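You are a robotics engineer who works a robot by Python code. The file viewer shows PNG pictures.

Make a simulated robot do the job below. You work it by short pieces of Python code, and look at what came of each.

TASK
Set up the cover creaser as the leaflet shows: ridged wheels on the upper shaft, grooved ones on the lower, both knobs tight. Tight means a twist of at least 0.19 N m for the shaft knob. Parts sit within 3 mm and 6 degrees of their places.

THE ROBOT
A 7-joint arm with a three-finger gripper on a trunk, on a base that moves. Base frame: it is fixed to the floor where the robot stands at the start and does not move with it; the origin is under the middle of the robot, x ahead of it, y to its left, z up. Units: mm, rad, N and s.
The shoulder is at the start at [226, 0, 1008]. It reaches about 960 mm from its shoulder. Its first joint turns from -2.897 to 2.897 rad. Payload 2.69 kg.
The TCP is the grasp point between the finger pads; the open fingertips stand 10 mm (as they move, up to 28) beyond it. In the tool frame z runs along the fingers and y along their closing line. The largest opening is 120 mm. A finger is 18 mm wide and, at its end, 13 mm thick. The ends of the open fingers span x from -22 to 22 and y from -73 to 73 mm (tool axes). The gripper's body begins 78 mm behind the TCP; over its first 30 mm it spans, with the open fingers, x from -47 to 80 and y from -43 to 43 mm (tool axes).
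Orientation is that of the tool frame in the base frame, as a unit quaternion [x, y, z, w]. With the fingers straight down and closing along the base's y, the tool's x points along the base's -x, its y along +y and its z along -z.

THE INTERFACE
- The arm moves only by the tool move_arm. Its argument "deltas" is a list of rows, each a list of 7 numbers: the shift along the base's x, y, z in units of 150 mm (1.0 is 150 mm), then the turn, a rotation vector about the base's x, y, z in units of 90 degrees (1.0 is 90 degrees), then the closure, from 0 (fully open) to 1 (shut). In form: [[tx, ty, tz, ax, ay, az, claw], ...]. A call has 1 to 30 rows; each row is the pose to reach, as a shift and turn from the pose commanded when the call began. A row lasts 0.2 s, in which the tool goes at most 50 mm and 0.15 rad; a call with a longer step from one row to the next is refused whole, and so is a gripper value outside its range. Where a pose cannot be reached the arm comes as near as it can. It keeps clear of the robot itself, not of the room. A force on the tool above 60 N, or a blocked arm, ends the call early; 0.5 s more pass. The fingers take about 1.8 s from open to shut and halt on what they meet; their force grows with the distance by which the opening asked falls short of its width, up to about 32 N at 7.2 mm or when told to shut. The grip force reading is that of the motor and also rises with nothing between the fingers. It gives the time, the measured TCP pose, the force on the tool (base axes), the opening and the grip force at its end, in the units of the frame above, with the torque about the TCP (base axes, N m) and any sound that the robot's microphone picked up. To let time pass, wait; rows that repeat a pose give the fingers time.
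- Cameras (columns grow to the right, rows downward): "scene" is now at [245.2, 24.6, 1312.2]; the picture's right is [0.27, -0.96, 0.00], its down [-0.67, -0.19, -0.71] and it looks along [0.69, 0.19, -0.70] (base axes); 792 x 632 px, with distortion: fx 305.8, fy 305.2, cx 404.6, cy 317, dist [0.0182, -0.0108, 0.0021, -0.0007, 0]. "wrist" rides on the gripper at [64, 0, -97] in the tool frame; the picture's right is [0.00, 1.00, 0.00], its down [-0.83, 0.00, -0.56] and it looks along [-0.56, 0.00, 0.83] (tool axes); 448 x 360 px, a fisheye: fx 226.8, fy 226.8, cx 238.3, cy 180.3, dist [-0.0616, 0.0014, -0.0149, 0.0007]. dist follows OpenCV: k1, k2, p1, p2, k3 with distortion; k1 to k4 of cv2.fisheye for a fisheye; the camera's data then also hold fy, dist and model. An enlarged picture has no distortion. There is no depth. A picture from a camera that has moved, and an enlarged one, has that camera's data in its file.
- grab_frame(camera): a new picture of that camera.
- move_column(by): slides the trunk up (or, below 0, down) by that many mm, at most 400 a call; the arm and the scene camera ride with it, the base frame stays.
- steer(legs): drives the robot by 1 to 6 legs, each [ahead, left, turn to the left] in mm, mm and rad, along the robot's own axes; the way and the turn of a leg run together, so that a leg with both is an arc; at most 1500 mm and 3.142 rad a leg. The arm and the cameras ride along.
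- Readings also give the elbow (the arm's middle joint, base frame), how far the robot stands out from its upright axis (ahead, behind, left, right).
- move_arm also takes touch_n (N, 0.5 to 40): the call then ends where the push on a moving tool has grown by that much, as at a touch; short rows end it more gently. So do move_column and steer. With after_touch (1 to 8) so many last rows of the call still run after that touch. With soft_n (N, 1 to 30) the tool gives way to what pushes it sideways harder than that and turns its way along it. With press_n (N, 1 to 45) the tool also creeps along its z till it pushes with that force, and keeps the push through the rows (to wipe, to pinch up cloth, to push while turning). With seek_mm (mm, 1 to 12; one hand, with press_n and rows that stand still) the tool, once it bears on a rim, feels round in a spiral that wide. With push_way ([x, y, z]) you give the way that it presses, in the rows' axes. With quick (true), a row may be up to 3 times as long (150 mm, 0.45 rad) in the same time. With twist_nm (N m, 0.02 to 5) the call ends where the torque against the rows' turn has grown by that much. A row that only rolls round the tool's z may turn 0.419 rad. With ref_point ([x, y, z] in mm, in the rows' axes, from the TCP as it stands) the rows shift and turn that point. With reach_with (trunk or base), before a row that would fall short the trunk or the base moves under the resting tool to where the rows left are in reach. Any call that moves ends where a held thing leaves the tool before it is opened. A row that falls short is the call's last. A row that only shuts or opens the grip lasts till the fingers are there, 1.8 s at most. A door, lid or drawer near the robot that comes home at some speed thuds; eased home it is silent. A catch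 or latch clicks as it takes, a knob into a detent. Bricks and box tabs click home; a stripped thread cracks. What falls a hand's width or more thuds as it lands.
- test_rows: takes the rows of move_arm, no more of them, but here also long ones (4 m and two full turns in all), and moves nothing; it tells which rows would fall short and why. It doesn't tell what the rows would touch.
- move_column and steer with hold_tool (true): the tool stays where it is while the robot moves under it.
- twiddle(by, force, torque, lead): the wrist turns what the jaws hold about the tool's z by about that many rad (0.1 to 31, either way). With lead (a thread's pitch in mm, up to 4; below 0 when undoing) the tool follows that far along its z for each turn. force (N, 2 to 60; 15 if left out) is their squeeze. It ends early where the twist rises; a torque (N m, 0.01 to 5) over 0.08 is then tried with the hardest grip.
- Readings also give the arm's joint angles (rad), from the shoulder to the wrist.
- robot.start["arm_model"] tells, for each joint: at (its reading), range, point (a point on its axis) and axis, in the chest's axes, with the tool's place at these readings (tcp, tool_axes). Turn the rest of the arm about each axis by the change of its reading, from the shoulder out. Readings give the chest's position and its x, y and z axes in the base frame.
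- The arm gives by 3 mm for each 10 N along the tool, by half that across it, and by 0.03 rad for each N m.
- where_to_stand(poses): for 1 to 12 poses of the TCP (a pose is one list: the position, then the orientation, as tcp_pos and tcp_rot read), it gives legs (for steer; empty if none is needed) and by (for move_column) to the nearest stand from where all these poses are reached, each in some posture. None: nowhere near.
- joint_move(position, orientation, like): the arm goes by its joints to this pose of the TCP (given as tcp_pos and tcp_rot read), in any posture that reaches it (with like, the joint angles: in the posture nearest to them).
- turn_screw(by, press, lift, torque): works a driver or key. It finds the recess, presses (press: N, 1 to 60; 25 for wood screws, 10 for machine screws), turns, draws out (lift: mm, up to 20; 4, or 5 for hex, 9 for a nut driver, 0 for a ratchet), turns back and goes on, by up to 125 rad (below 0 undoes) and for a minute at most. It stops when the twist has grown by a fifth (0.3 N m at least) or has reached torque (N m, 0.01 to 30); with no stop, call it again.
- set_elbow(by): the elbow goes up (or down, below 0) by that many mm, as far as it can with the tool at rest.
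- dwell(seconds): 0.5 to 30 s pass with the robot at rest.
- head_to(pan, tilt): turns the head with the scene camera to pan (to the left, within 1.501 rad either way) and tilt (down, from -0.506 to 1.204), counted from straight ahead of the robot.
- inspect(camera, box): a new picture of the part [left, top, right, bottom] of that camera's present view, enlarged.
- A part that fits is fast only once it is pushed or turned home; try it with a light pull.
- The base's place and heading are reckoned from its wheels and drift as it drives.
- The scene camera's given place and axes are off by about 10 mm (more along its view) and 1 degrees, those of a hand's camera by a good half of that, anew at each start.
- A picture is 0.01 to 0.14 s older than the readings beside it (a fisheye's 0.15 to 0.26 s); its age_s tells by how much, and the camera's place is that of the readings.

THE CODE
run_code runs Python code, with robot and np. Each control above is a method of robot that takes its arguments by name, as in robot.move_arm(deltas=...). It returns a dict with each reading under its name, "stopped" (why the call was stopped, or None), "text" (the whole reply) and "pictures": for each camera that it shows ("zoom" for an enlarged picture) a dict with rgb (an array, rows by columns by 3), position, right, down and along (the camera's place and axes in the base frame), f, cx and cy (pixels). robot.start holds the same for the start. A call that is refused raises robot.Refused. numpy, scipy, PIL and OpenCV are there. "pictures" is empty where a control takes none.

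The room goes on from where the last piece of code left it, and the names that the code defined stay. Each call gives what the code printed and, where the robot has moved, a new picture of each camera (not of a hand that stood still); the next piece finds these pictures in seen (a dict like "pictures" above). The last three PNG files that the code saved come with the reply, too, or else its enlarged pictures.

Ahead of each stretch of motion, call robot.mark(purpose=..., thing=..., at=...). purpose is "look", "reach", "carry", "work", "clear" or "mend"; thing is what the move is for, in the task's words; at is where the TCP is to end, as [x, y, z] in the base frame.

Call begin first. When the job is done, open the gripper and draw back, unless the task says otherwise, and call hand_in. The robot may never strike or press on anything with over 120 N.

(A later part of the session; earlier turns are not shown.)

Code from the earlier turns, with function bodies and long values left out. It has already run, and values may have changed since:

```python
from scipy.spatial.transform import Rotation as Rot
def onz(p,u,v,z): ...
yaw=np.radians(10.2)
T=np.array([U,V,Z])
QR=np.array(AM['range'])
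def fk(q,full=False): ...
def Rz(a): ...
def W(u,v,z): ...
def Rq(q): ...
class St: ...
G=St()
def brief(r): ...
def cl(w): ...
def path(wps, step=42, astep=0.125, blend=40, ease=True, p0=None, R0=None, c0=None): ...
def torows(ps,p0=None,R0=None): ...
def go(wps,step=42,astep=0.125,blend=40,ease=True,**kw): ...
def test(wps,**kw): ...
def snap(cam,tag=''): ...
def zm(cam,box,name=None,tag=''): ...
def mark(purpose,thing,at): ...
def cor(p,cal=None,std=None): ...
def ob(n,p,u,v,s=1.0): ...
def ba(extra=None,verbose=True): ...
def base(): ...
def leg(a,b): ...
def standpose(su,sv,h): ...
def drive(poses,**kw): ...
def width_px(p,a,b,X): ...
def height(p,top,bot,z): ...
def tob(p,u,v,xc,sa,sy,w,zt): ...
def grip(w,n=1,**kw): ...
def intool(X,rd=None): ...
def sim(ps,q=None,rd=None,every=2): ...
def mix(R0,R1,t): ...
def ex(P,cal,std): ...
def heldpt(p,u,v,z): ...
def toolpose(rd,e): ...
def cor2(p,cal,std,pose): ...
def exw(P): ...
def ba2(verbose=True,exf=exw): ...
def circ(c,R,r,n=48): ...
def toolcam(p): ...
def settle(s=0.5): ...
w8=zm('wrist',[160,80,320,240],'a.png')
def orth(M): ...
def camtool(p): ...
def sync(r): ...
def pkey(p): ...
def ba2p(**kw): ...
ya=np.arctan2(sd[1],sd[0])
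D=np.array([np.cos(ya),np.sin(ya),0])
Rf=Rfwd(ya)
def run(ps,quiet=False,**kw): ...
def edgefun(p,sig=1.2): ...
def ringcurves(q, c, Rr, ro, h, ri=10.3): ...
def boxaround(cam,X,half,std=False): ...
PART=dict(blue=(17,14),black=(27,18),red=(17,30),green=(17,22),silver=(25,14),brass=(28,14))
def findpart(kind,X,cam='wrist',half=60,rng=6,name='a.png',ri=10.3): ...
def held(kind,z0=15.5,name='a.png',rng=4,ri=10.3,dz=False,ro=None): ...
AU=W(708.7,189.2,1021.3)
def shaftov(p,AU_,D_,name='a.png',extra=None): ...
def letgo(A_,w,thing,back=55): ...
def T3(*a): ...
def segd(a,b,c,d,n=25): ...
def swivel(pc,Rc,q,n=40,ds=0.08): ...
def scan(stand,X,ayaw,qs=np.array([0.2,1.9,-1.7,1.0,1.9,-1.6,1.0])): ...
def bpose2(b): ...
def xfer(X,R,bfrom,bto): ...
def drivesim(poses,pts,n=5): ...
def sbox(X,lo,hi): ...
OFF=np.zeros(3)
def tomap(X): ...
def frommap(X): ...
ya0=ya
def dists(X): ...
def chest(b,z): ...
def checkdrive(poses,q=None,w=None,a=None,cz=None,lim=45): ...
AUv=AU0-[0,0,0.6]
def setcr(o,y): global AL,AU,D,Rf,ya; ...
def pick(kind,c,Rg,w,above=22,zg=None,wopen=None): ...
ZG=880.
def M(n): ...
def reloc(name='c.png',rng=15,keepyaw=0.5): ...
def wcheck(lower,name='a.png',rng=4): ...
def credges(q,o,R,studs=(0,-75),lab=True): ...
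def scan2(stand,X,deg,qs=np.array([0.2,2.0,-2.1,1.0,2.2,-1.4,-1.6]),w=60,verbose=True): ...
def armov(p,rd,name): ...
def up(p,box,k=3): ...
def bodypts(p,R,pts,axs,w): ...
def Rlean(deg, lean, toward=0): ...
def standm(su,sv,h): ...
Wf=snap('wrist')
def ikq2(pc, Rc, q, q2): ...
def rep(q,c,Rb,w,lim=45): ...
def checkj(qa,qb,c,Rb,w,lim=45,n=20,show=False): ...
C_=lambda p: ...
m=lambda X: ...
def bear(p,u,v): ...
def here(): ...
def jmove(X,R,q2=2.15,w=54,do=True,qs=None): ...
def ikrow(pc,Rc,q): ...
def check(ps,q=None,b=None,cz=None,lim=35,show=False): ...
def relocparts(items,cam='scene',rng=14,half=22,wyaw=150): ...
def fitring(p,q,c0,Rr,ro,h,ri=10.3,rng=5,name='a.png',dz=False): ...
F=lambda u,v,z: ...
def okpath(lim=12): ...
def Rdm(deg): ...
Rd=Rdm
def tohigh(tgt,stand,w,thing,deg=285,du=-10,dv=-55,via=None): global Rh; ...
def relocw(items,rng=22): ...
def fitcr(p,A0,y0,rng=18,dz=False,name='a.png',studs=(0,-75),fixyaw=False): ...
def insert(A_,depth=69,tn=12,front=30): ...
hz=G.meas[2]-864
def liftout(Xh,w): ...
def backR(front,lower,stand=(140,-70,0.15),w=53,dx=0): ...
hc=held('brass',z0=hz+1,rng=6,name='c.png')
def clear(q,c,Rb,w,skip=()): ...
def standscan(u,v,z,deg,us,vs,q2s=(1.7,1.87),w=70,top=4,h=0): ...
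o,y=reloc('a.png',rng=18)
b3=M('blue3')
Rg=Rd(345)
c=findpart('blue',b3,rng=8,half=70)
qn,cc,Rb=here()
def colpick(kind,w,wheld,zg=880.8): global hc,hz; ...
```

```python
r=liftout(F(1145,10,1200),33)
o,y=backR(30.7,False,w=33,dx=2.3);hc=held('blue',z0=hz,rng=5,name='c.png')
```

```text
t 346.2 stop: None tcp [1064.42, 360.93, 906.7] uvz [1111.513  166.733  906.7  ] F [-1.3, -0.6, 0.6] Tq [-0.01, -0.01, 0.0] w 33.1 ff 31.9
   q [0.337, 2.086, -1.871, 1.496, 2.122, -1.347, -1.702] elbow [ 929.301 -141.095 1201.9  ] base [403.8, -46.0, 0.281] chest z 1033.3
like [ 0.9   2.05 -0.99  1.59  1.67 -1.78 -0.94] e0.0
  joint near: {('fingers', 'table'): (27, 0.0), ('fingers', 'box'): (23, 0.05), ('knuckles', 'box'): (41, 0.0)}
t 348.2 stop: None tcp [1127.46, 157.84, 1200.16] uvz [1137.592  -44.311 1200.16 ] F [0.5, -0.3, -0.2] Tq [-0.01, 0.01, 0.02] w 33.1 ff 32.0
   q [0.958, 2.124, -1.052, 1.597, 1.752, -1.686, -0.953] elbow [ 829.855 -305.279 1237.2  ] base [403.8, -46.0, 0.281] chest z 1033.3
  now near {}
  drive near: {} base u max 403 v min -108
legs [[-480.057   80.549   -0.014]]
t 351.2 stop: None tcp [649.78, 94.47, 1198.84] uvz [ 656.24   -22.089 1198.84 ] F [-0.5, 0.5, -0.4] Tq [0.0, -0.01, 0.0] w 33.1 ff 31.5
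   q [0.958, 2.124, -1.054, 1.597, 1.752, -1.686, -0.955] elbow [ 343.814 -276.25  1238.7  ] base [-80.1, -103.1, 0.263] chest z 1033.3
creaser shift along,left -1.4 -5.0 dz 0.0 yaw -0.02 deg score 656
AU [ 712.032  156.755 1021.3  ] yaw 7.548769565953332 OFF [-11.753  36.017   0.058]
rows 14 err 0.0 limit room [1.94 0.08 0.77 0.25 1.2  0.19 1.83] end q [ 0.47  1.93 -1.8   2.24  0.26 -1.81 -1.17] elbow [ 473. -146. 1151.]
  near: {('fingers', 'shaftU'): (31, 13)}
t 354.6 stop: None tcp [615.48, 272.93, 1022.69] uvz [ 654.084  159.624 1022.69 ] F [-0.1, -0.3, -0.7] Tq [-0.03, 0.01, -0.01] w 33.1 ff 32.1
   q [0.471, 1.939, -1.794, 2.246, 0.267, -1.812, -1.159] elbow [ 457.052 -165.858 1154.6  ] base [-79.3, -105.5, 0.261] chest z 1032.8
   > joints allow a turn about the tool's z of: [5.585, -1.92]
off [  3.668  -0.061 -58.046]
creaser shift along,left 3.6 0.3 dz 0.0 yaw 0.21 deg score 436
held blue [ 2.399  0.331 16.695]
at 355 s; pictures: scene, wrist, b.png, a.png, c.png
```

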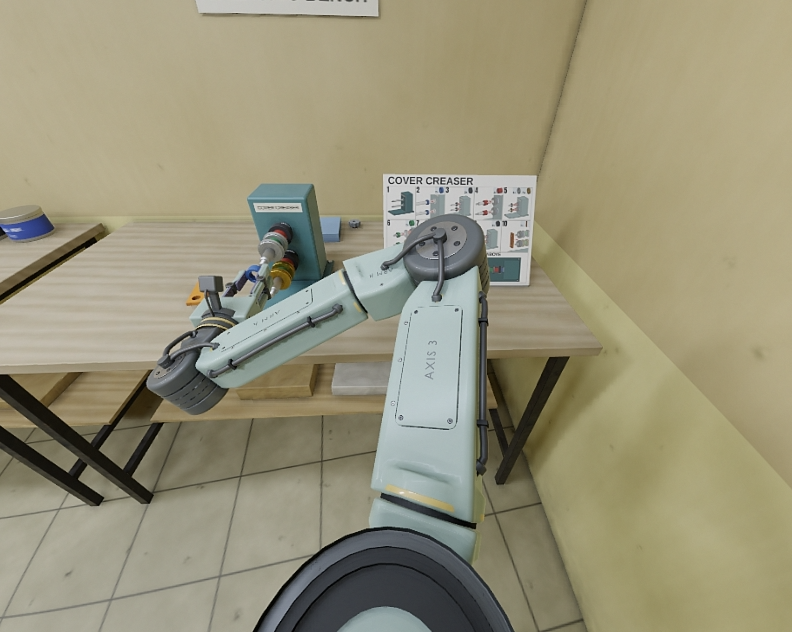

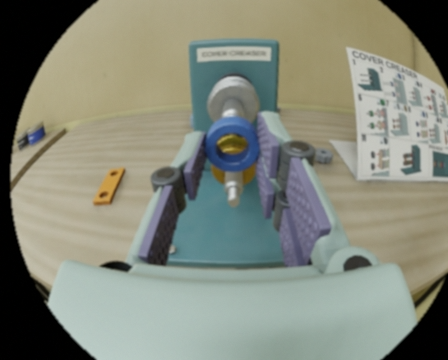

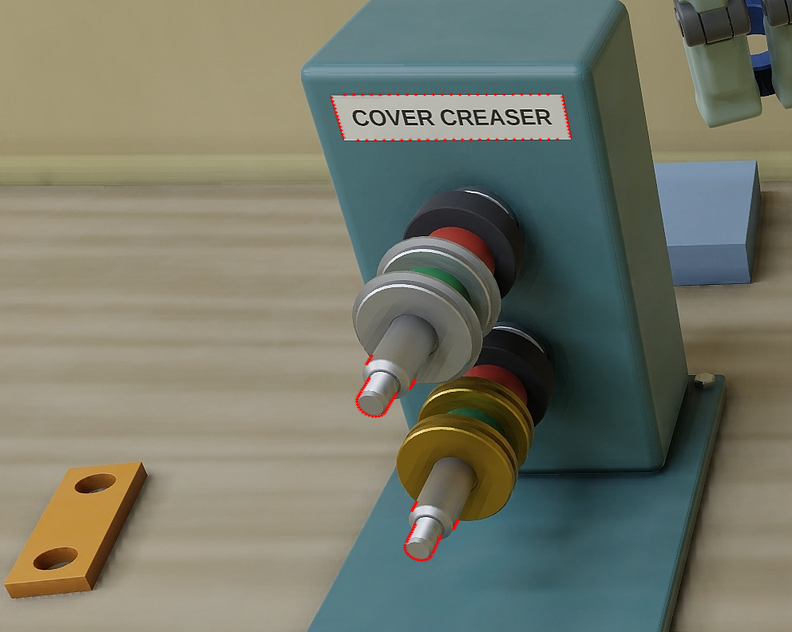

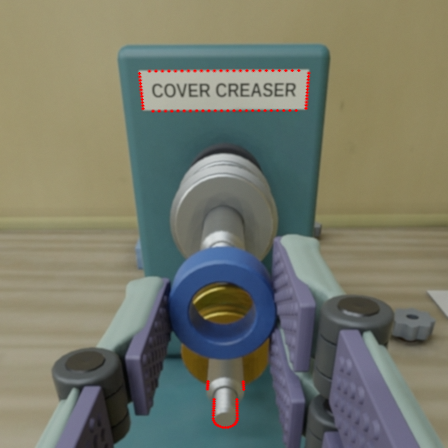

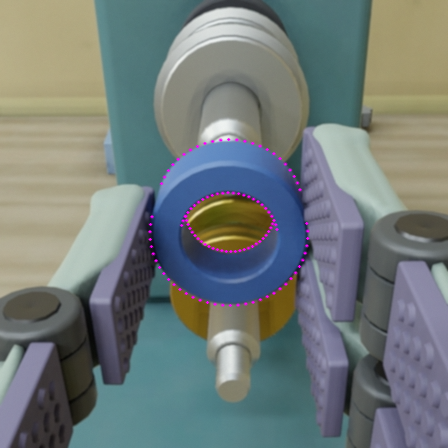

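```python
def wcheck(lower,name='a.png',rng=4):
    if lower: p=zm('wrist',[175,0,295,110]);st_=(0,)
    else: p=zm('wrist',[150,35,320,215]);st_=(-75,)
    return fitcr(p,AU-[0,0,0.6],ya,rng=rng,studs=st_,dz=True,name=name)
o,y=wcheck(False);print(G.r['raw'][0],G.p)
p=dict(w8);print('reference:');fitcr(up(dict(Wf),(150,35,320,215),2),AUv,ya0,rng=0,name=None) if False else None
```

```text
creaser shift along,left 2.7 0.3 dz 0.6 yaw 0.22 deg score 454
[614.2, 271.2, 1021.0] [ 615.47   272.802 1022.668]
reference:
at 355 s; pictures: a.png
```

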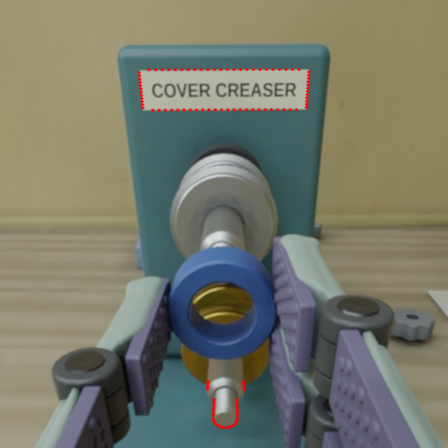

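```python
setcr(AU+Rz(ya)@[2.5,0.3,0],ya)
At=AU+Rz(ya)@[0,0.3,-2.0]
r=insert(At,depth=42,front=30.7)
if 59<G.dep+30.7<68: letgo(At,50,'blue spacer')
```

```text
AU [ 714.543  156.939 1021.3  ] yaw 7.548769565953332 OFF [-14.151  35.25    0.058]
t 359.9 stop: stopped in row 12: the force on the tool changed by as much as was asked; the commanded pose now lies on the row's line, as far along as the tool got tcp [705.76, 284.41, 1018.44] uvz [ 744.971  154.936 1018.44 ] F [-3.0, -0.7, 3.9] Tq [0.03, -0.14, 0.06] w 33.1 ff 32.1
   q [0.482, 1.899, -1.838, 2.002, 0.199, -1.569, -1.197] elbow [ 461.106 -171.566 1140.5  ] base [-79.2, -105.5, 0.261] chest z 1032.9
   > joints allow a turn about the tool's z of: [5.585, -2.094]
   > stopped in row 12: the force on the tool changed by as much as was asked; the commanded pose now lies on the row's line, as far along as the tool got
off [-0.856  0.896 30.485] front at 61.2
t 362.4 stop: None tcp [622.44, 275.93, 1017.51] uvz [ 661.466  161.344 1017.51 ] F [-0.3, 0.0, -0.6] Tq [-0.03, -0.04, 0.03] w 49.9 ff 0.2
   q [0.473, 1.911, -1.796, 2.225, 0.243, -1.794, -1.168] elbow [ 458.438 -165.498 1147.4  ] base [-79.2, -105.5, 0.261] chest z 1034.9
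   > joints allow a turn about the tool's z of: [5.585, -2.094]
at 362 s; pictures: scene, wrist
```

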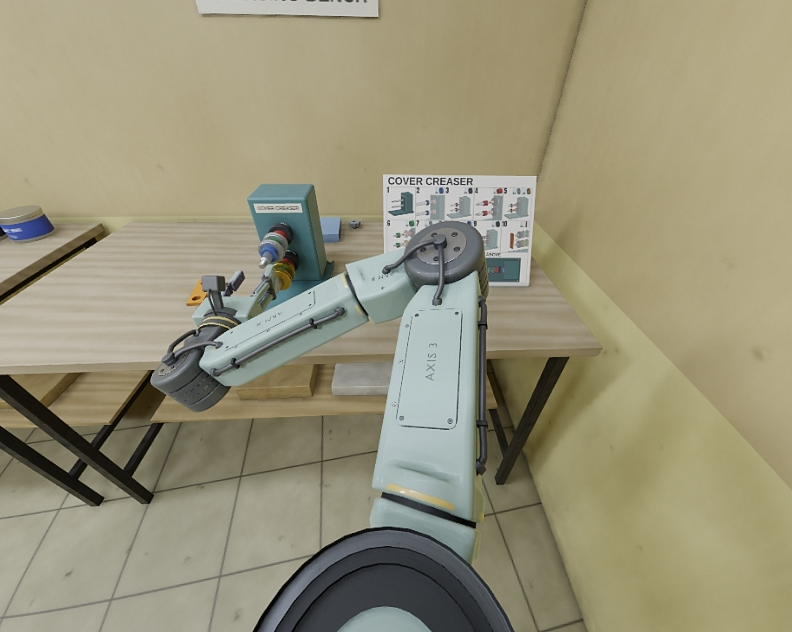

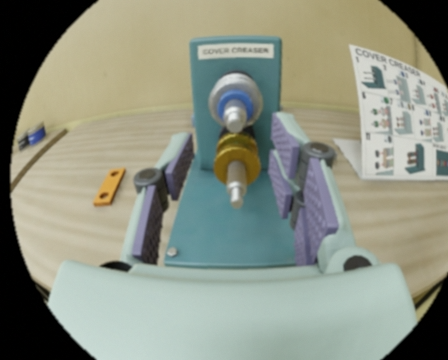

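```python
dists0=dists
def dists(X):
    o=dists0(X);t=tomap(X)@T.T;o['wall']=np.minimum(t[:,1]+653,1381-t[:,0]);return o
for stand in ((660,-330,0),(652,-365,-0.13),(640,-385,-0.22)):
    for lean in (0,3.5):
        for deg in (270,):
            c_,Rb=chest(standm(*stand),1034);R_=Rlean(deg,lean,0);X=F(1324,-455,900)-R_[:,2]*28+[0,0,-28]
            res_=[]
            for q2 in (1.95,2.03,2.16):
                q,e=ikq2(Rb.T@(X-c_),Rb.T@R_,[0.3,2.0,-2.1,1.0,2.2,-1.4,-1.6],q2)
                print(stand,lean,deg,np.round(q[1:4],2),np.round(m(c_+Rb@fk(q,True)[2][3])),'pre',rep(q,c_,Rb,46,30),'down',rep(q,c_-[0,0,20],Rb,46,30) if q2>2.1 else '')
```

```text
(660, -330, 0) 0 270 [ 1.95 -2.07  0.87] [ 964. -490. 1152.] pre {('fingers', 'wall'): 20, ('knuckles', 'wall'): 13, ('body', 'wall'): 11, ('wrist', 'wall'): 11, ('forearm', 'leaflet'): 14, ('elbow', 'leaflet'): 8} down 
(660, -330, 0) 0 270 [ 2.03 -2.3   0.87] [ 964. -471. 1173.] pre {('fingers', 'wall'): 20, ('knuckles', 'wall'): 13, ('body', 'wall'): 11, ('wrist', 'wall'): 12, ('forearm', 'leaflet'): 29, ('elbow', 'leaflet'): 18} down 
(660, -330, 0) 0 270 [ 2.08 -2.49  0.87] [ 966. -454. 1185.] pre {('fingers', 'wall'): 20, ('knuckles', 'wall'): 13, ('body', 'wall'): 11, ('wrist', 'wall'): 13, ('elbow', 'leaflet'): 29} down {('fingers', 'wall'): 20, ('knuckles', 'wall'): 13, ('body', 'wall'): 11, ('wrist', 'wall'): 13, ('forearm', 'leaflet'): 23, ('elbow', 'leaflet'): 16}
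(660, -330, 0) 3.5 270 [ 1.95 -1.98  0.99] [ 951. -512. 1154.] pre {('fingers', 'wall'): 20, ('knuckles', 'wall'): 16, ('body', 'wall'): 18, ('wrist', 'wall'): 25, ('forearm', 'leaflet'): 22, ('elbow', 'leaflet'): 28} down 
(660, -330, 0) 3.5 270 [ 2.03 -2.16  0.99] [ 951. -495. 1176.] pre {('fingers', 'wall'): 20, ('knuckles', 'wall'): 16, ('body', 'wall'): 18, ('wrist', 'wall'): 25} down 
(660, -330, 0) 3.5 270 [ 2.13 -2.46  0.99] [ 952. -465. 1201.] pre {('fingers', 'wall'): 20, ('knuckles', 'wall'): 16, ('body', 'wall'): 18, ('wrist', 'wall'): 25} down {('fingers', 'wall'): 20, ('knuckles', 'wall'): 16, ('body', 'wall'): 18, ('wrist', 'wall'): 25}
(652, -365, -0.13) 0 270 [ 1.95 -2.09  0.85] [ 966. -504. 1151.] pre {('fingers', 'wall'): 20, ('knuckles', 'wall'): 13, ('body', 'wall'): 11, ('wrist', 'wall'): 11, ('forearm', 'leaflet'): 20, ('elbow', 'leaflet'): 13} down 
(652, -365, -0.13) 0 270 [ 2.03 -2.34  0.85] [ 965. -485. 1172.] pre {('fingers', 'wall'): 20, ('knuckles', 'wall'): 13, ('body', 'wall'): 11, ('wrist', 'wall'): 12, ('elbow', 'leaflet'): 19} down 
(652, -365, -0.13) 0 270 [ 2.07 -2.49  0.85] [ 966. -471. 1182.] pre {('fingers', 'wall'): 20, ('knuckles', 'wall'): 13, ('body', 'wall'): 11, ('wrist', 'wall'): 13, ('elbow', 'leaflet'): 25} down {('fingers', 'wall'): 20, ('knuckles', 'wall'): 13, ('body', 'wall'): 11, ('wrist', 'wall'): 13, ('forearm', 'leaflet'): 20, ('elbow', 'leaflet'): 13}
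(652, -365, -0.13) 3.5 270 [ 1.95 -1.99  0.97] [ 954. -527. 1154.] pre {('fingers', 'wall'): 20, ('knuckles', 'wall'): 16, ('body', 'wall'): 18, ('wrist', 'wall'): 25} down 
(652, -365, -0.13) 3.5 270 [ 2.03 -2.18  0.97] [ 953. -511. 1175.] pre {('fingers', 'wall'): 20, ('knuckles', 'wall'): 16, ('body', 'wall'): 18, ('wrist', 'wall'): 25} down 
(652, -365, -0.13) 3.5 270 [ 2.12 -2.47  0.97] [ 953. -483. 1199.] pre {('fingers', 'wall'): 20, ('knuckles', 'wall'): 16, ('body', 'wall'): 18, ('wrist', 'wall'): 25} down {('fingers', 'wall'): 20, ('knuckles', 'wall'): 16, ('body', 'wall'): 18, ('wrist', 'wall'): 25}
(640, -385, -0.22) 0 270 [ 1.95 -2.18  0.76] [ 965. -497. 1148.] pre {('fingers', 'wall'): 20, ('knuckles', 'wall'): 13, ('body', 'wall'): 11, ('wrist', 'wall'): 11, ('forearm', 'leaflet'): 16, ('elbow', 'leaflet'): 10} down 
(640, -385, -0.22) 0 270 [ 2.03 -2.5   0.76] [ 964. -475. 1168.] pre {('fingers', 'wall'): 20, ('knuckles', 'wall'): 13, ('body', 'wall'): 11, ('wrist', 'wall'): 12, ('forearm', 'leaflet'): 28, ('elbow', 'leaflet'): 18} down 
(640, -385, -0.22) 0 270 [ 2.03 -2.49  0.76] [ 964. -475. 1168.] pre {('fingers', 'wall'): 20, ('knuckles', 'wall'): 13, ('body', 'wall'): 11, ('wrist', 'wall'): 12, ('forearm', 'leaflet'): 28, ('elbow', 'leaflet'): 17} down {('fingers', 'wall'): 20, ('knuckles', 'wall'): 13, ('body', 'wall'): 11, ('wrist', 'wall'): 12, ('forearm', 'leaflet'): 9, ('elbow', 'leaflet'): 7}
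(640, -385, -0.22) 3.5 270 [ 1.95 -2.05  0.9 ] [ 953. -524. 1152.] pre {('fingers', 'wall'): 20, ('knuckles', 'wall'): 16, ('body', 'wall'): 18, ('wrist', 'wall'): 25, ('forearm', 'leaflet'): 28} down 
(640, -385, -0.22) 3.5 270 [ 2.03 -2.27  0.9 ] [ 952. -506. 1173.] pre {('fingers', 'wall'): 20, ('knuckles', 'wall'): 16, ('body', 'wall'): 18, ('wrist', 'wall'): 25} down 
(640, -385, -0.22) 3.5 270 [ 2.09 -2.47  0.9 ] [ 951. -488. 1188.] pre {('fingers', 'wall'): 20, ('knuckles', 'wall'): 16, ('body', 'wall'): 18, ('wrist', 'wall'): 25} down {('fingers', 'wall'): 20, ('knuckles', 'wall'): 16, ('body', 'wall'): 18, ('wrist', 'wall'): 25, ('forearm', 'leaflet'): 23}
at 362 s; pictures: none, as the robot has not moved
```

```python
tgt=m(M('blue4'));print(tgt)
st=(652,-365,-0.13);bP=standm(*st)
for du,dv,deg in ((-94,-55,285),(-94,-30,280),(-80,-20,275)):
    Xh=F(tgt[0]+du,tgt[1]+dv,1190);Rh=Rlean(deg,30,0)
    Xt,Rt_=xfer(Xh,Rh,bP,base());print('travel pose',m(Xt))
    wp=[(G.p-D*12+W(0,-15,55),mix(Rf,Rt_,0.15),None),(Xt,Rt_,cl(46))]
    q=check(path(wp,blend=60),lim=40);checkdrive([bP],q,46)
    c,Rb=chest(bP,1034);Rg=Rlean(270,3.5,0);X=F(tgt[0],tgt[1],857)-Rg[:,2]*45
    qp,e=ikq2(Rb.T@(X-c),Rb.T@Rg,q,2.05);print(np.round(qp,2),e);checkj(q,qp,c,Rb,46)
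```

```text
[1323.874 -454.878  864.   ]
travel pose [ 732.615  -57.299 1190.   ]
rows 14 err 0.0 limit room [1.99 0.25 0.85 0.33 1.31 0.2  1.61] end q [ 0.87  1.87 -0.92  1.37  1.55 -1.77 -1.39] elbow [ 408. -274. 1162.]
  near: {('fingers', 'shaftU'): (34, 0)}
  drive near: {('fingers', 'leaflet'): (32, np.float64(0.6)), ('forearm', 'wall'): (-47, np.float64(1.0)), ('elbow', 'wall'): (-39, np.float64(1.0)), ('upper', 'wall'): (-30, np.float64(1.0)), ('camera', 'wall'): (33, np.float64(1.0))} base u max 428 v min -336
[ 0.39  2.05 -2.22  0.98  2.33 -1.32 -1.35] 1.5063837412317328e-13
  joint near: {('camera', 'wall'): (33, 0.0), ('forearm', 'wall'): (-47, 0.0), ('elbow', 'wall'): (-39, 0.0), ('upper', 'wall'): (-30, 0.0), ('knuckles', 'wall'): (17, 1.0), ('body', 'wall'): (19, 1.0), ('fingers', 'wall'): (22, 1.0), ('wrist', 'wall'): (27, 1.0), ('fingers', 'table'): (22, 1.0), ('forearm', 'leaflet'): (39, 1.0), ('elbow', 'leaflet'): (41, 1.0)}
travel pose [ 725.914  -33.214 1190.   ]
rows 15 err 0.0 limit room [2.02 0.25 0.84 0.33 1.3  0.19 1.76] end q [ 0.85  1.89 -0.93  1.39  1.56 -1.77 -1.25] elbow [ 412. -266. 1166.]
  near: {('fingers', 'shaftU'): (34, 0)}
  drive near: {('fingers', 'leaflet'): (33, np.float64(0.6)), ('forearm', 'wall'): (-38, np.float64(1.0)), ('elbow', 'wall'): (-33, np.float64(1.0)), ('upper', 'wall'): (-25, np.float64(1.0))} base u max 428 v min -336
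[ 0.39  2.05 -2.22  0.98  2.33 -1.32 -1.35] 2.2948216083404576e-13
  joint near: {('forearm', 'wall'): (-38, 0.0), ('elbow', 'wall'): (-33, 0.0), ('upper', 'wall'): (-25, 0.0), ('knuckles', 'wall'): (17, 1.0), ('body', 'wall'): (19, 1.0), ('fingers', 'wall'): (22, 1.0), ('wrist', 'wall'): (27, 1.0), ('forearm', 'leaflet'): (39, 1.0), ('fingers', 'table'): (22, 1.0), ('camera', 'wall'): (40, 1.0), ('elbow', 'leaflet'): (41, 1.0)}
travel pose [ 736.721  -19.827 1190.   ]
rows 15 err 0.0 limit room [2.07 0.25 0.84 0.33 1.33 0.18 1.82] end q [ 0.8   1.89 -0.95  1.35  1.54 -1.76 -1.16] elbow [ 421. -252. 1167.]
  near: {('fingers', 'shaftU'): (34, 0)}
  drive near: {('fingers', 'leaflet'): (34, np.float64(0.55)), ('forearm', 'wall'): (-27, np.float64(1.0)), ('elbow', 'wall'): (-22, np.float64(1.0)), ('upper', 'wall'): (-16, np.float64(1.0))} base u max 428 v min -336
[ 0.39  2.05 -2.22  0.98  2.33 -1.32 -1.35] 2.955225063914291e-13
  joint near: {('forearm', 'wall'): (-27, 0.0), ('elbow', 'wall'): (-22, 0.0), ('upper', 'wall'): (-16, 0.0), ('fingers', 'wall'): (22, 1.0), ('knuckles', 'wall'): (17, 1.0), ('body', 'wall'): (19, 1.0), ('wrist', 'wall'): (27, 1.0), ('forearm', 'leaflet'): (39, 1.0), ('fingers', 'table'): (22, 1.0), ('camera', 'wall'): (40, 1.0), ('elbow', 'leaflet'): (41, 1.0)}
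at 362 s; pictures: none, as the robot has not moved
```

```python
import io,contextlib
def quiet(f,*a,**k):
    with contextlib.redirect_stdout(io.StringIO()): return f(*a,**k)
def minclear(q,c,Rb,w):
    d={k:v for k,v in clear(q,c,Rb,w).items() if k[1]!='table'};k=min(d,key=d.get);return round(d[k]),k
def jmin(qa,qb,c,Rb,w,n=12): return min(minclear(qa+(qb-qa)*t,c,Rb,w) for t in np.linspace(0,1,n+1))
out=[]
for st in ((652,-365,-0.13),(660,-330,0),(660,-345,-0.06),(660,-300,0)):
  bP=standm(*st);c,Rb=chest(bP,1034)
  for hu,hv,deg in ((1230,-420,275),(1230,-380,275),(1260,-420,275),(1260,-450,275),(1200,-380,270),(1260,-380,270)):
    Xh=F(hu,hv,1190);Rh=Rlean(deg,30,0);Xt,Rt_=xfer(Xh,Rh,bP,base())
    wp=[(G.p-D*12+W(0,-15,55),mix(Rf,Rt_,0.15),None),(Xt,Rt_,cl(46))]
    q=quiet(check,path(wp,blend=60),lim=40);w0=dict(G.worst);em=G.em
    Rg=Rlean(270,3.5,0);X=F(tgt[0],tgt[1],857)-Rg[:,2]*45
    qp,e=ikq2(Rb.T@(X-c),Rb.T@Rg,q,2.05)
    print(st,(hu,hv,deg),'em%.1f'%em,np.round(q,2),minclear(q,c,Rb,46),jmin(q,qp,c,Rb,46),'e%.1f'%e,{k:v for k,v in w0.items() if v[0]<30})
```

```text
(652, -365, -0.13) (1230, -420, 275) em0.0 [ 0.76  1.91 -0.95  1.44  1.56 -1.77 -1.02] (-11, ('elbow', 'wall')) (-11, ('elbow', 'wall')) e0.0 {}
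(652, -365, -0.13) (1230, -380, 275) em0.0 [ 0.69  1.92 -0.96  1.46  1.55 -1.78 -0.95] (6, ('elbow', 'wall')) (6, ('elbow', 'wall')) e0.0 {}
(652, -365, -0.13) (1260, -420, 275) em0.0 [ 0.68  1.91 -0.97  1.33  1.5  -1.77 -1.09] (6, ('forearm', 'wall')) (6, ('forearm', 'wall')) e0.0 {}
(652, -365, -0.13) (1260, -450, 275) em0.0 [ 0.72  1.9  -0.96  1.31  1.5  -1.76 -1.14] (-7, ('forearm', 'wall')) (-7, ('forearm', 'wall')) e0.0 {}
(652, -365, -0.13) (1200, -380, 270) em0.0 [ 0.76  1.93 -0.94  1.56  1.6  -1.78 -0.8 ] (-9, ('elbow', 'wall')) (-9, ('elbow', 'wall')) e0.0 {}
(652, -365, -0.13) (1260, -380, 270) em0.0 [ 0.62  1.92 -0.98  1.34  1.49 -1.78 -0.93] (23, ('upper', 'wall')) (17, ('knuckles', 'wall')) e0.0 {}
(660, -330, 0) (1230, -420, 275) em0.0 [ 0.96  1.9  -0.94  1.45  1.58 -1.77 -1.08] (5, ('forearm', 'wall')) (5, ('forearm', 'wall')) e0.0 {}
(660, -330, 0) (1230, -380, 275) em0.0 [ 0.9   1.91 -0.95  1.48  1.57 -1.78 -1.  ] (22, ('elbow', 'wall')) (17, ('knuckles', 'wall')) e0.0 {}
(660, -330, 0) (1260, -420, 275) em0.0 [ 0.88  1.89 -0.95  1.34  1.52 -1.77 -1.14] (21, ('forearm', 'wall')) (17, ('knuckles', 'wall')) e0.0 {}
(660, -330, 0) (1260, -450, 275) em0.0 [ 0.91  1.88 -0.94  1.31  1.51 -1.77 -1.2 ] (9, ('forearm', 'wall')) (9, ('forearm', 'wall')) e0.0 {}
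(660, -330, 0) (1200, -380, 270) em0.0 [ 0.97  1.92 -0.92  1.58  1.63 -1.78 -0.86] (7, ('elbow', 'wall')) (7, ('elbow', 'wall')) e0.0 {}
(660, -330, 0) (1260, -380, 270) em0.0 [ 0.82  1.91 -0.97  1.36  1.51 -1.77 -0.97] (39, ('elbow', 'wall')) (17, ('knuckles', 'wall')) e0.0 {}
(660, -345, -0.06) (1230, -420, 275) em0.0 [ 0.88  1.9  -0.94  1.46  1.58 -1.77 -1.05] (-3, ('forearm', 'wall')) (-3, ('forearm', 'wall')) e0.0 {}
(660, -345, -0.06) (1230, -380, 275) em0.0 [ 0.81  1.92 -0.95  1.48  1.57 -1.78 -0.97] (13, ('elbow', 'wall')) (13, ('elbow', 'wall')) e0.0 {}
(660, -345, -0.06) (1260, -420, 275) em0.0 [ 0.8   1.9  -0.96  1.35  1.52 -1.77 -1.11] (13, ('forearm', 'wall')) (13, ('forearm', 'wall')) e0.0 {}
(660, -345, -0.06) (1260, -450, 275) em0.0 [ 0.84  1.89 -0.95  1.32  1.52 -1.77 -1.17] (0, ('forearm', 'wall')) (0, ('forearm', 'wall')) e0.0 {}
(660, -345, -0.06) (1200, -380, 270) em0.0 [ 0.89  1.93 -0.92  1.59  1.62 -1.78 -0.83] (-2, ('elbow', 'wall')) (-2, ('elbow', 'wall')) e0.0 {}
(660, -345, -0.06) (1260, -380, 270) em0.0 [ 0.74  1.91 -0.97  1.37  1.51 -1.77 -0.94] (30, ('elbow', 'wall')) (17, ('knuckles', 'wall')) e0.0 {}
(660, -300, 0) (1230, -420, 275) em0.0 [ 1.    1.89 -0.93  1.42  1.58 -1.77 -1.15] (23, ('forearm', 'wall')) (17, ('knuckles', 'wall')) e0.0 {}
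(660, -300, 0) (1230, -380, 275) em0.0 [ 0.95  1.9  -0.94  1.46  1.58 -1.77 -1.06] (40, ('forearm', 'wall')) (17, ('knuckles', 'wall')) e0.0 {}
(660, -300, 0) (1260, -420, 275) em0.0 [ 0.91  1.88 -0.94  1.31  1.51 -1.77 -1.2 ] (39, ('forearm', 'wall')) (17, ('knuckles', 'wall')) e0.0 {}
(660, -300, 0) (1260, -450, 275) em0.0 [ 0.94  1.87 -0.93  1.27  1.51 -1.77 -1.27] (29, ('forearm', 'wall')) (17, ('knuckles', 'wall')) e0.0 {}
(660, -300, 0) (1200, -380, 270) em0.0 [ 1.02  1.91 -0.92  1.56  1.63 -1.77 -0.92] (26, ('elbow', 'wall')) (17, ('knuckles', 'wall')) e0.0 {}
(660, -300, 0) (1260, -380, 270) em0.0 [ 0.87  1.9  -0.96  1.34  1.52 -1.77 -1.03] (55, ('forearm', 'wall')) (17, ('knuckles', 'wall')) e0.0 {}
at 362 s; pictures: none, as the robot has not moved
```

```python
for st in ((660,-330,0),(660,-315,0),(660,-300,0),(662,-320,-0.05)):
  bP=standm(*st);c,Rb=chest(bP,1034)
  Rg=Rlean(270,3.5,0)
  for q2 in (1.98,2.03,2.08,2.15):
    X=F(tgt[0],tgt[1],857)-Rg[:,2]*45
    qp,e=ikq2(Rb.T@(X-c),Rb.T@Rg,[0.39,2.05,-2.22,0.98,2.33,-1.32,-1.35],q2)
    print(st,q2,np.round(qp,2),'e%.1f'%e,rep(qp,c-[0,0,21],Rb,46,40))
```

```text
(660, -330, 0) 1.98 [ 0.64  1.98 -2.03  1.    2.15 -1.38 -1.34] e0.0 {('fingers', 'wall'): 22, ('knuckles', 'wall'): 17, ('body', 'wall'): 19, ('camera', 'wall'): 40, ('wrist', 'wall'): 27, ('forearm', 'leaflet'): 10, ('elbow', 'leaflet'): 23}
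(660, -330, 0) 2.03 [ 0.61  2.03 -2.15  1.    2.27 -1.34 -1.38] e0.0 {('fingers', 'wall'): 22, ('knuckles', 'wall'): 17, ('body', 'wall'): 19, ('camera', 'wall'): 40, ('wrist', 'wall'): 27, ('forearm', 'leaflet'): 14, ('elbow', 'leaflet'): 26}
(660, -330, 0) 2.08 [ 0.56  2.08 -2.28  1.    2.39 -1.29 -1.42] e0.0 {('fingers', 'wall'): 22, ('knuckles', 'wall'): 17, ('body', 'wall'): 19, ('camera', 'wall'): 40, ('wrist', 'wall'): 27, ('forearm', 'leaflet'): 21, ('elbow', 'leaflet'): 30}
(660, -330, 0) 2.15 [ 0.48  2.14 -2.5   1.    2.59 -1.24 -1.5 ] e0.0 {('fingers', 'wall'): 22, ('knuckles', 'wall'): 17, ('body', 'wall'): 19, ('camera', 'wall'): 40, ('wrist', 'wall'): 27, ('forearm', 'leaflet'): 34, ('elbow', 'leaflet'): 38}
(660, -315, 0) 1.98 [ 0.65  1.98 -2.05  0.98  2.17 -1.38 -1.38] e0.0 {('fingers', 'wall'): 22, ('knuckles', 'wall'): 17, ('body', 'wall'): 19, ('camera', 'wall'): 40, ('wrist', 'wall'): 27, ('forearm', 'leaflet'): 3, ('elbow', 'leaflet'): 19}
(660, -315, 0) 2.03 [ 0.61  2.03 -2.17  0.98  2.29 -1.34 -1.42] e0.0 {('fingers', 'wall'): 22, ('knuckles', 'wall'): 17, ('body', 'wall'): 19, ('camera', 'wall'): 40, ('wrist', 'wall'): 27, ('forearm', 'leaflet'): 9, ('elbow', 'leaflet'): 24}
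(660, -315, 0) 2.08 [ 0.57  2.08 -2.31  0.98  2.42 -1.29 -1.46] e0.0 {('fingers', 'wall'): 22, ('knuckles', 'wall'): 17, ('body', 'wall'): 19, ('camera', 'wall'): 40, ('wrist', 'wall'): 27, ('forearm', 'leaflet'): 19, ('elbow', 'leaflet'): 29}
(660, -315, 0) 2.15 [ 0.5   2.13 -2.5   0.98  2.59 -1.24 -1.53] e0.0 {('fingers', 'wall'): 22, ('knuckles', 'wall'): 17, ('body', 'wall'): 19, ('camera', 'wall'): 40, ('wrist', 'wall'): 27, ('forearm', 'leaflet'): 32, ('elbow', 'leaflet'): 37}
(660, -300, 0) 1.98 [ 0.65  1.98 -2.07  0.95  2.19 -1.38 -1.42] e0.0 {('fingers', 'wall'): 22, ('knuckles', 'wall'): 17, ('body', 'wall'): 19, ('camera', 'wall'): 40, ('wrist', 'wall'): 27, ('forearm', 'leaflet'): -2, ('elbow', 'leaflet'): 17}
(660, -300, 0) 2.03 [ 0.62  2.03 -2.2   0.95  2.31 -1.34 -1.45] e0.0 {('fingers', 'wall'): 22, ('knuckles', 'wall'): 17, ('body', 'wall'): 19, ('camera', 'wall'): 40, ('wrist', 'wall'): 27, ('forearm', 'leaflet'): 7, ('elbow', 'leaflet'): 23}
(660, -300, 0) 2.08 [ 0.57  2.08 -2.35  0.95  2.45 -1.29 -1.5 ] e0.0 {('fingers', 'wall'): 22, ('knuckles', 'wall'): 17, ('body', 'wall'): 19, ('camera', 'wall'): 40, ('wrist', 'wall'): 27, ('forearm', 'leaflet'): 18, ('elbow', 'leaflet'): 30}
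(660, -300, 0) 2.15 [ 0.54  2.11 -2.43  0.95  2.53 -1.27 -1.53] e0.0 {('fingers', 'wall'): 22, ('knuckles', 'wall'): 17, ('body', 'wall'): 19, ('camera', 'wall'): 40, ('wrist', 'wall'): 27, ('forearm', 'leaflet'): 24, ('elbow', 'leaflet'): 34}
(662, -320, -0.05) 1.98 [ 0.6   1.98 -2.03  1.    2.16 -1.38 -1.36] e0.0 {('fingers', 'wall'): 22, ('knuckles', 'wall'): 17, ('body', 'wall'): 19, ('camera', 'wall'): 40, ('wrist', 'wall'): 27, ('forearm', 'leaflet'): 7, ('elbow', 'leaflet'): 21}
(662, -320, -0.05) 2.03 [ 0.57  2.03 -2.15  1.    2.27 -1.34 -1.4 ] e0.0 {('fingers', 'wall'): 22, ('knuckles', 'wall'): 17, ('body', 'wall'): 19, ('camera', 'wall'): 40, ('wrist', 'wall'): 27, ('forearm', 'leaflet'): 12, ('elbow', 'leaflet'): 25}
(662, -320, -0.05) 2.08 [ 0.53  2.08 -2.29  1.    2.4  -1.29 -1.44] e0.0 {('fingers', 'wall'): 22, ('knuckles', 'wall'): 17, ('body', 'wall'): 19, ('camera', 'wall'): 40, ('wrist', 'wall'): 27, ('forearm', 'leaflet'): 20, ('elbow', 'leaflet'): 30}
(662, -320, -0.05) 2.15 [ 0.45  2.14 -2.49  1.    2.58 -1.24 -1.52] e0.0 {('fingers', 'wall'): 22, ('knuckles', 'wall'): 17, ('body', 'wall'): 19, ('camera', 'wall'): 40, ('wrist', 'wall'): 27, ('forearm', 'leaflet'): 34, ('elbow', 'leaflet'): 38}
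at 362 s; pictures: none, as the robot has not moved
```

```python
ok=tohigh((tgt[0],tgt[1]),(660,-330,0),46,'blue spacer',deg=270,du=1260-tgt[0],dv=-380-tgt[1]);print(ok)
print(rep(*here(),46))
```

```text
travel pose [ 738.113  -37.584 1190.   ]
rows 16 err 0.0 limit room [2.04 0.26 0.83 0.34 1.35 0.15 1.82] end q [ 0.82  1.91 -0.97  1.36  1.51 -1.77 -0.97] elbow [ 414. -258. 1173.]
  near: {('fingers', 'shaftU'): (34, 0)}
  drive near: {('fingers', 'leaflet'): (34, np.float64(0.55)), ('forearm', 'wall'): (39, np.float64(1.0)), ('elbow', 'wall'): (39, np.float64(1.0)), ('upper', 'wall'): (41, np.float64(1.0))} base u max 434 v min -330
t 366.3 stop: None tcp [731.2, 59.85, 1190.09] uvz [ 730.242  -70.58  1190.09 ] F [0.2, -0.2, 0.0] Tq [0.02, 0.01, 0.01] w 46.2 ff 0.0
   q [0.78, 1.854, -0.895, 1.356, 1.431, -1.838, -0.972] elbow [ 406.689 -264.499 1157.7  ] base [-79.3, -105.5, 0.261] chest z 1035.1
   > joints allow a turn about the tool's z of: [4.014, -1.92]
  drive near: {('fingers', 'leaflet'): (35, np.float64(0.55)), ('forearm', 'wall'): (45, np.float64(1.0)), ('elbow', 'wall'): (42, np.float64(1.0))} base u max 434 v min -330
legs [[ 503.98  -261.983   -0.141]]
t 374.0 stop: stopped in leg 1: the robot was blocked (the scanner: something stands in the base's way); the commanded pose is now the measured one tcp [1270.93, -198.86, 1189.16] uvz [1215.629 -420.779 1189.16 ] F [-0.1, -0.2, 0.5] Tq [0.01, -0.02, -0.03] w 46.2 ff 0.1
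   q [0.78, 1.854, -0.895, 1.358, 1.431, -1.838, -0.97] elbow [ 868.924 -569.27  1157.2  ] base [445.2, -256.2, 0.132] chest z 1034.4
   > stops so far: 1
   > stopped in leg 1: the robot was blocked (the scanner: something stands in the base's way); the commanded pose is now the measured one
True
{}
at 375 s; pictures: scene, wrist
```

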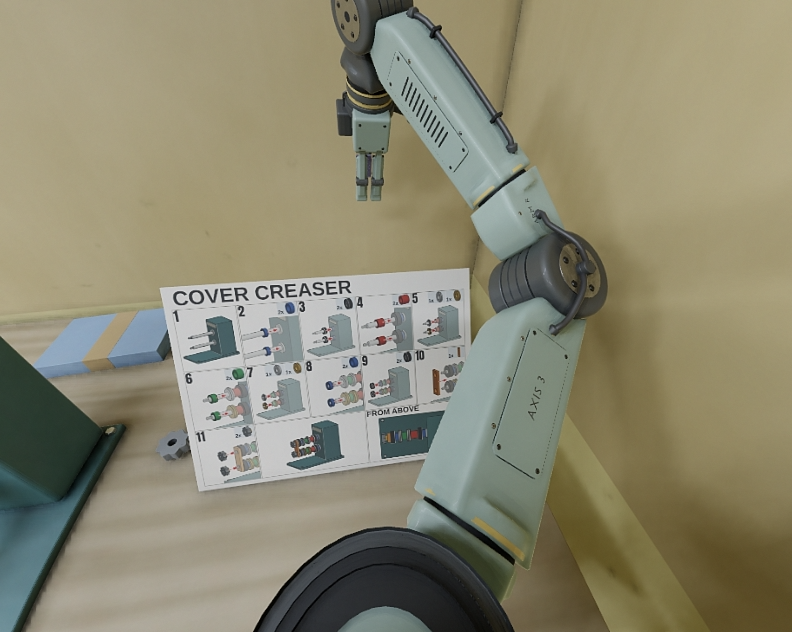

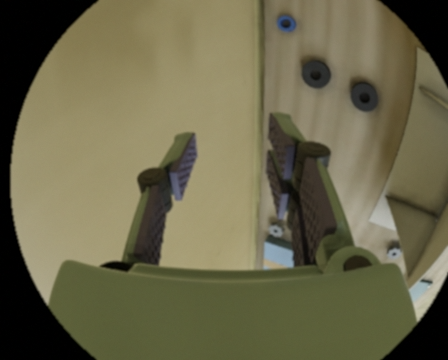

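```python
print(G.r['text'])
c_,Rb_=here()[1:];print('shoulder',m(c_+Rb_@[0,0,0]),m(frommap(tomap(np.r_[base()[:2],0])[0])), 'want',standm(660,-330,0))
relocw([('blue4','blue'),('blk3','black'),('blk4','black')],rng=26)
b=base();print('base map',m(np.r_[b[:2],0]),'shoulder',m(np.r_[b[:2]+226*np.array([np.cos(b[2]),np.sin(b[2])]),0]),'head',b[2]+OFF[2]-yaw)
```

```text
time: 374.5
tcp_pos: [1272.0, -199.1, 1189.3]
tcp_rot: [0.722, -0.642, 0.156, -0.206]
ft_force: [1.0, 1.0, 0.2]
mean force: [-0.25, -0.16, -0.08]
ft_torque: [0.01, 0.04, -0.04]
width: 46.2
finger_force: 0.0
joint angles: [0.78, 1.854, -0.895, 1.358, 1.431, -1.838, -0.97]
elbow: [956.0, -406.4, 1157.2]
trunk travel left (down, up): [-611.0, 2.0]
robot x, y, heading: [445.2, -256.2, 0.132]
stands out: [871.0, 306.0, 306.0, 306.0]
chest position: [570.5, -237.9, 1034.4]
chest axes: [[0.9915, 0.13, 0.0], [-0.13, 0.9915, 0.0], [0.0, 0.0, 1.0]]
head pan, tilt: [-0.201, 0.7]
stops so far: 1
shoulder [ 542.564 -313.458 1034.4  ] [ 415.975 -316.673    0.   ] want [ 464.687 -267.28     0.12 ]
blue at [1289.253 -530.649  864.   ] shift [-1.827 -8.706  0.   ]
black at [1234.117 -431.806  868.   ] shift [-1.614 -8.74   0.   ]
black at [1140.539 -405.703  868.   ] shift [-0.826 -8.771  0.   ]
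OFF [-14.151  35.25    0.058] -> [-15.588  43.254   0.06 ] res [-0.318  0.06  -0.225 -0.036  0.544 -0.024]
AU [ 714.012  148.948 1021.3  ] yaw 7.464383685451434 OFF [-15.588  43.254   0.06 ]
base map [ 416.773 -309.095    0.   ] shoulder [ 642.752 -305.967    0.   ] head 0.013842194650442952
at 375 s; pictures: t.png, a.png
```

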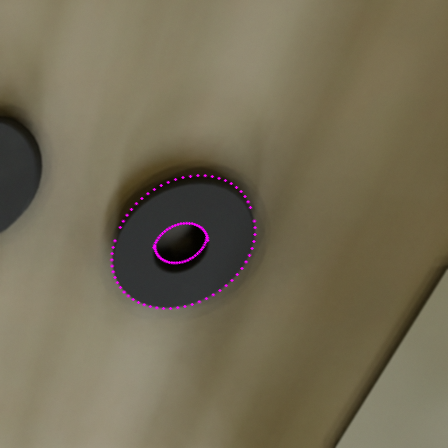

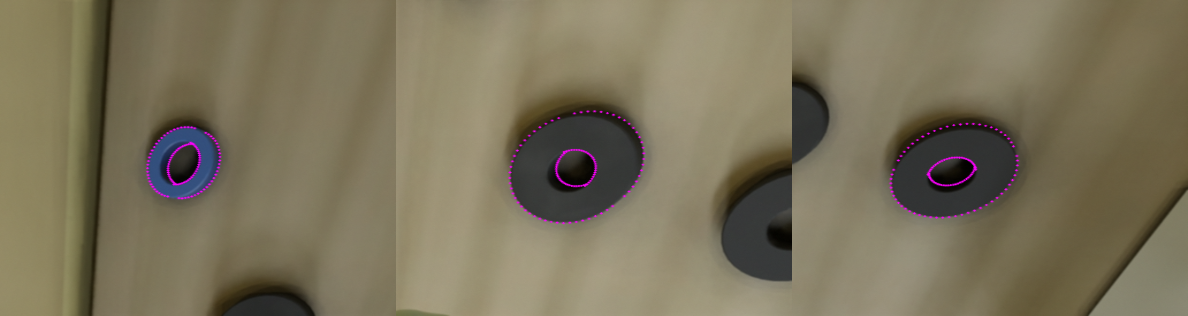

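```python
qn,c,Rb=here();b4=M('blue4');print(m(b4))
for lean in (3.5,6,8,10):
  Rg=Rlean(270,lean,0)
  for q2 in (1.98,2.05,2.15):
    X=np.array([b4[0],b4[1],857])-Rg[:,2]*45
    qp,e=ikq2(Rb.T@(X-c),Rb.T@Rg,[0.39,2.05,-2.22,0.98,2.33,-1.32,-1.35],q2)
    print(lean,q2,np.round(qp,2),'e%.1f'%e,rep(qp,c-[0,0,21],Rb,46,40))
print(QR)
```

```text
[1323.874 -454.878  864.   ]
3.5 1.98 [ 0.57  1.98 -2.2   0.82  2.29 -1.38 -1.49] e0.0 {('fingers', 'wall'): 22, ('knuckles', 'wall'): 17, ('body', 'wall'): 19, ('camera', 'wall'): 40, ('wrist', 'wall'): 27, ('forearm', 'leaflet'): -7, ('elbow', 'leaflet'): 16}
3.5 2.05 [ 0.5   2.05 -2.45  0.82  2.53 -1.32 -1.56] e0.0 {('fingers', 'wall'): 22, ('knuckles', 'wall'): 17, ('body', 'wall'): 19, ('camera', 'wall'): 40, ('wrist', 'wall'): 27, ('forearm', 'leaflet'): 10, ('elbow', 'leaflet'): 26}
3.5 2.15 [ 0.5   2.05 -2.45  0.82  2.53 -1.32 -1.56] e0.0 {('fingers', 'wall'): 22, ('knuckles', 'wall'): 17, ('body', 'wall'): 19, ('camera', 'wall'): 40, ('wrist', 'wall'): 27, ('forearm', 'leaflet'): 10, ('elbow', 'leaflet'): 26}
6 1.98 [ 0.64  1.98 -2.1   0.92  2.21 -1.34 -1.43] e0.0 {('fingers', 'wall'): 23, ('knuckles', 'wall'): 20, ('body', 'wall'): 25, ('wrist', 'wall'): 36, ('forearm', 'leaflet'): -7, ('elbow', 'leaflet'): 27}
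6 2.05 [ 0.58  2.05 -2.3   0.92  2.4  -1.27 -1.49] e0.0 {('fingers', 'wall'): 23, ('knuckles', 'wall'): 20, ('body', 'wall'): 25, ('wrist', 'wall'): 36, ('forearm', 'leaflet'): 9, ('elbow', 'leaflet'): 37}
6 2.15 [ 0.51  2.1  -2.5   0.92  2.59 -1.22 -1.56] e0.0 {('fingers', 'wall'): 23, ('knuckles', 'wall'): 20, ('body', 'wall'): 25, ('wrist', 'wall'): 36, ('forearm', 'leaflet'): 22}
8 1.98 [ 0.69  1.98 -2.05  0.99  2.16 -1.3  -1.39] e0.0 {('fingers', 'wall'): 24, ('knuckles', 'wall'): 22, ('body', 'wall'): 29, ('forearm', 'leaflet'): -4, ('elbow', 'leaflet'): 36}
8 2.05 [ 0.64  2.05 -2.22  0.99  2.33 -1.23 -1.45] e0.0 {('fingers', 'wall'): 24, ('knuckles', 'wall'): 22, ('body', 'wall'): 29, ('forearm', 'leaflet'): 7}
8 2.15 [ 0.55  2.13 -2.46  0.99  2.55 -1.17 -1.53] e0.0 {('fingers', 'wall'): 24, ('knuckles', 'wall'): 22, ('body', 'wall'): 29, ('forearm', 'leaflet'): 24}
10 1.98 [ 0.73  1.98 -2.    1.06  2.12 -1.26 -1.36] e0.0 {('fingers', 'wall'): 25, ('knuckles', 'wall'): 25, ('body', 'wall'): 34, ('forearm', 'leaflet'): -1}
10 2.05 [ 0.69  2.05 -2.16  1.06  2.27 -1.19 -1.41] e0.0 {('fingers', 'wall'): 25, ('knuckles', 'wall'): 25, ('body', 'wall'): 34, ('forearm', 'leaflet'): 7}
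10 2.15 [ 0.58  2.15 -2.44  1.06  2.55 -1.1  -1.52] e0.0 {('fingers', 'wall'): 25, ('knuckles', 'wall'): 25, ('body', 'wall'): 34, ('forearm', 'leaflet'): 26}
[[-2.862  2.862]
 [-1.152  2.164]
 [-2.566  2.566]
 [ 0.035  2.566]
 [-2.862  2.862]
 [-2.007  2.007]
 [-3.002  3.002]]
at 375 s; pictures: none, as the robot has not moved
```

```python
def Rpitch(deg,lean): # lean about the closing line; lean>0: fingers point away from tool +x side
    R0=Rd(deg);return R0@Rot.from_rotvec([0,-np.radians(lean),0]).as_matrix()
print(T@Rpitch(180,10)[:,2])
for deg in (180,195,210,225):
 for lean in (6,10,15):
  Rg=Rpitch(deg,lean);o=[]
  for q2 in (2.0,2.08,2.15):
    X=np.array([b4[0],b4[1],853+22*np.sin(np.radians(lean))])-Rg[:,2]*48
    qp,e=ikq2(Rb.T@(X-c),Rb.T@Rg,[0.39,2.05,-2.22,0.98,2.33,-1.32,np.radians(195-deg)],q2)
    rr=rep(qp,c-[0,0,21],Rb,46,90);o.append((round(qp[1],2),round(e,1),min([v for k,v in rr.items() if k[1]=='leaflet']+[99]),min([v for k,v in rr.items() if k[1]=='wall']+[99])))
  print(deg,lean,[tuple(float(x) for x in a) for a in o])
bm=m(np.r_[base()[:2],0])
for h in (-0.1,-0.2,-0.3):
  c2,Rb2=chest(standm(bm[0]+226*np.cos(h),bm[1]+226*np.sin(h),h),1034)
  for lean in (0,3.5):
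    Rg=Rlean(270,lean,0);X=np.array([b4[0],b4[1],857])-Rg[:,2]*45;o=[]
    for q2 in (2.0,2.08,2.15):
      qp,e=ikq2(Rb2.T@(X-c2),Rb2.T@Rg,[0.39,2.05,-2.22,0.98,2.33,-1.32,-1.35],q2);rr=rep(qp,c2-[0,0,21],Rb2,46,90);o.append((round(qp[1],2),round(e,1),min([v for k,v in rr.items() if k[1]=='leaflet']+[99]),min([v for k,v in rr.items() if k[1]=='wall']+[99])))
    print('h',h,lean,[tuple(float(x) for x in a) for a in o])
```

```text
[ 0.173 -0.01  -0.985]
180 6 [(2.0, 0.0, -2.0, 23.0), (2.08, 0.0, 16.0, 23.0), (2.11, 0.0, 23.0, 23.0)]
180 10 [(2.0, 0.0, 2.0, 33.0), (2.08, 0.0, 13.0, 33.0), (2.15, 0.0, 27.0, 33.0)]
180 15 [(2.0, 0.0, 5.0, 43.0), (2.08, 0.0, 11.0, 43.0), (2.15, 0.0, 21.0, 43.0)]
195 6 [(2.0, 0.0, -2.0, 14.0), (2.08, 0.0, 16.0, 14.0), (2.1, 0.0, 20.0, 14.0)]
195 10 [(2.0, 0.0, 3.0, 23.0), (2.08, 0.0, 14.0, 23.0), (2.15, 0.0, 27.0, 23.0)]
195 15 [(2.0, 0.0, 11.0, 34.0), (2.08, 0.0, 15.0, 34.0), (2.15, 0.0, 22.0, 34.0)]
210 6 [(2.0, 0.0, -3.0, 7.0), (2.08, 0.0, 16.0, 7.0), (2.08, 0.0, 16.0, 7.0)]
210 10 [(2.0, 0.0, 4.0, 15.0), (2.08, 0.0, 14.0, 15.0), (2.13, 0.0, 24.0, 15.0)]
210 15 [(2.0, 0.0, 15.0, 25.0), (2.08, 0.0, 17.0, 25.0), (2.15, 0.0, 24.0, 25.0)]
225 6 [(2.0, 0.0, -3.0, 3.0), (2.06, 0.0, 11.0, 3.0), (2.05, 0.0, 10.0, 3.0)]
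225 10 [(2.0, 0.0, 2.0, 10.0), (2.08, 0.0, 14.0, 10.0), (2.09, 0.0, 17.0, 10.0)]
225 15 [(2.0, 0.0, 13.0, 18.0), (2.08, 0.0, 16.0, 18.0), (2.13, 0.0, 22.0, 18.0)]
h -0.1 0 [(2.0, 0.0, -1.0, 11.0), (2.0, 0.0, -1.0, 11.0), (2.0, 0.0, -1.0, 11.0)]
h -0.1 3.5 [(2.0, 0.0, 0.0, 17.0), (2.08, 0.0, 17.0, 17.0), (2.06, 0.0, 14.0, 17.0)]
h -0.2 0 [(2.0, 0.0, 0.0, 11.0), (2.0, 0.0, -2.0, 11.0), (2.0, 0.0, -2.0, 11.0)]
h -0.2 3.5 [(2.0, 0.0, 4.0, 17.0), (2.08, 0.0, 18.0, 17.0), (2.08, 0.0, 17.0, 17.0)]
h -0.3 0 [(1.98, 0.0, -6.0, 11.0), (1.98, 0.0, -6.0, 11.0), (1.98, 0.0, -6.0, 11.0)]
h -0.3 3.5 [(2.0, 0.0, 6.0, 17.0), (2.06, 0.0, 14.0, 17.0), (2.06, 0.0, 14.0, 17.0)]
at 375 s; pictures: none, as the robot has not moved
```

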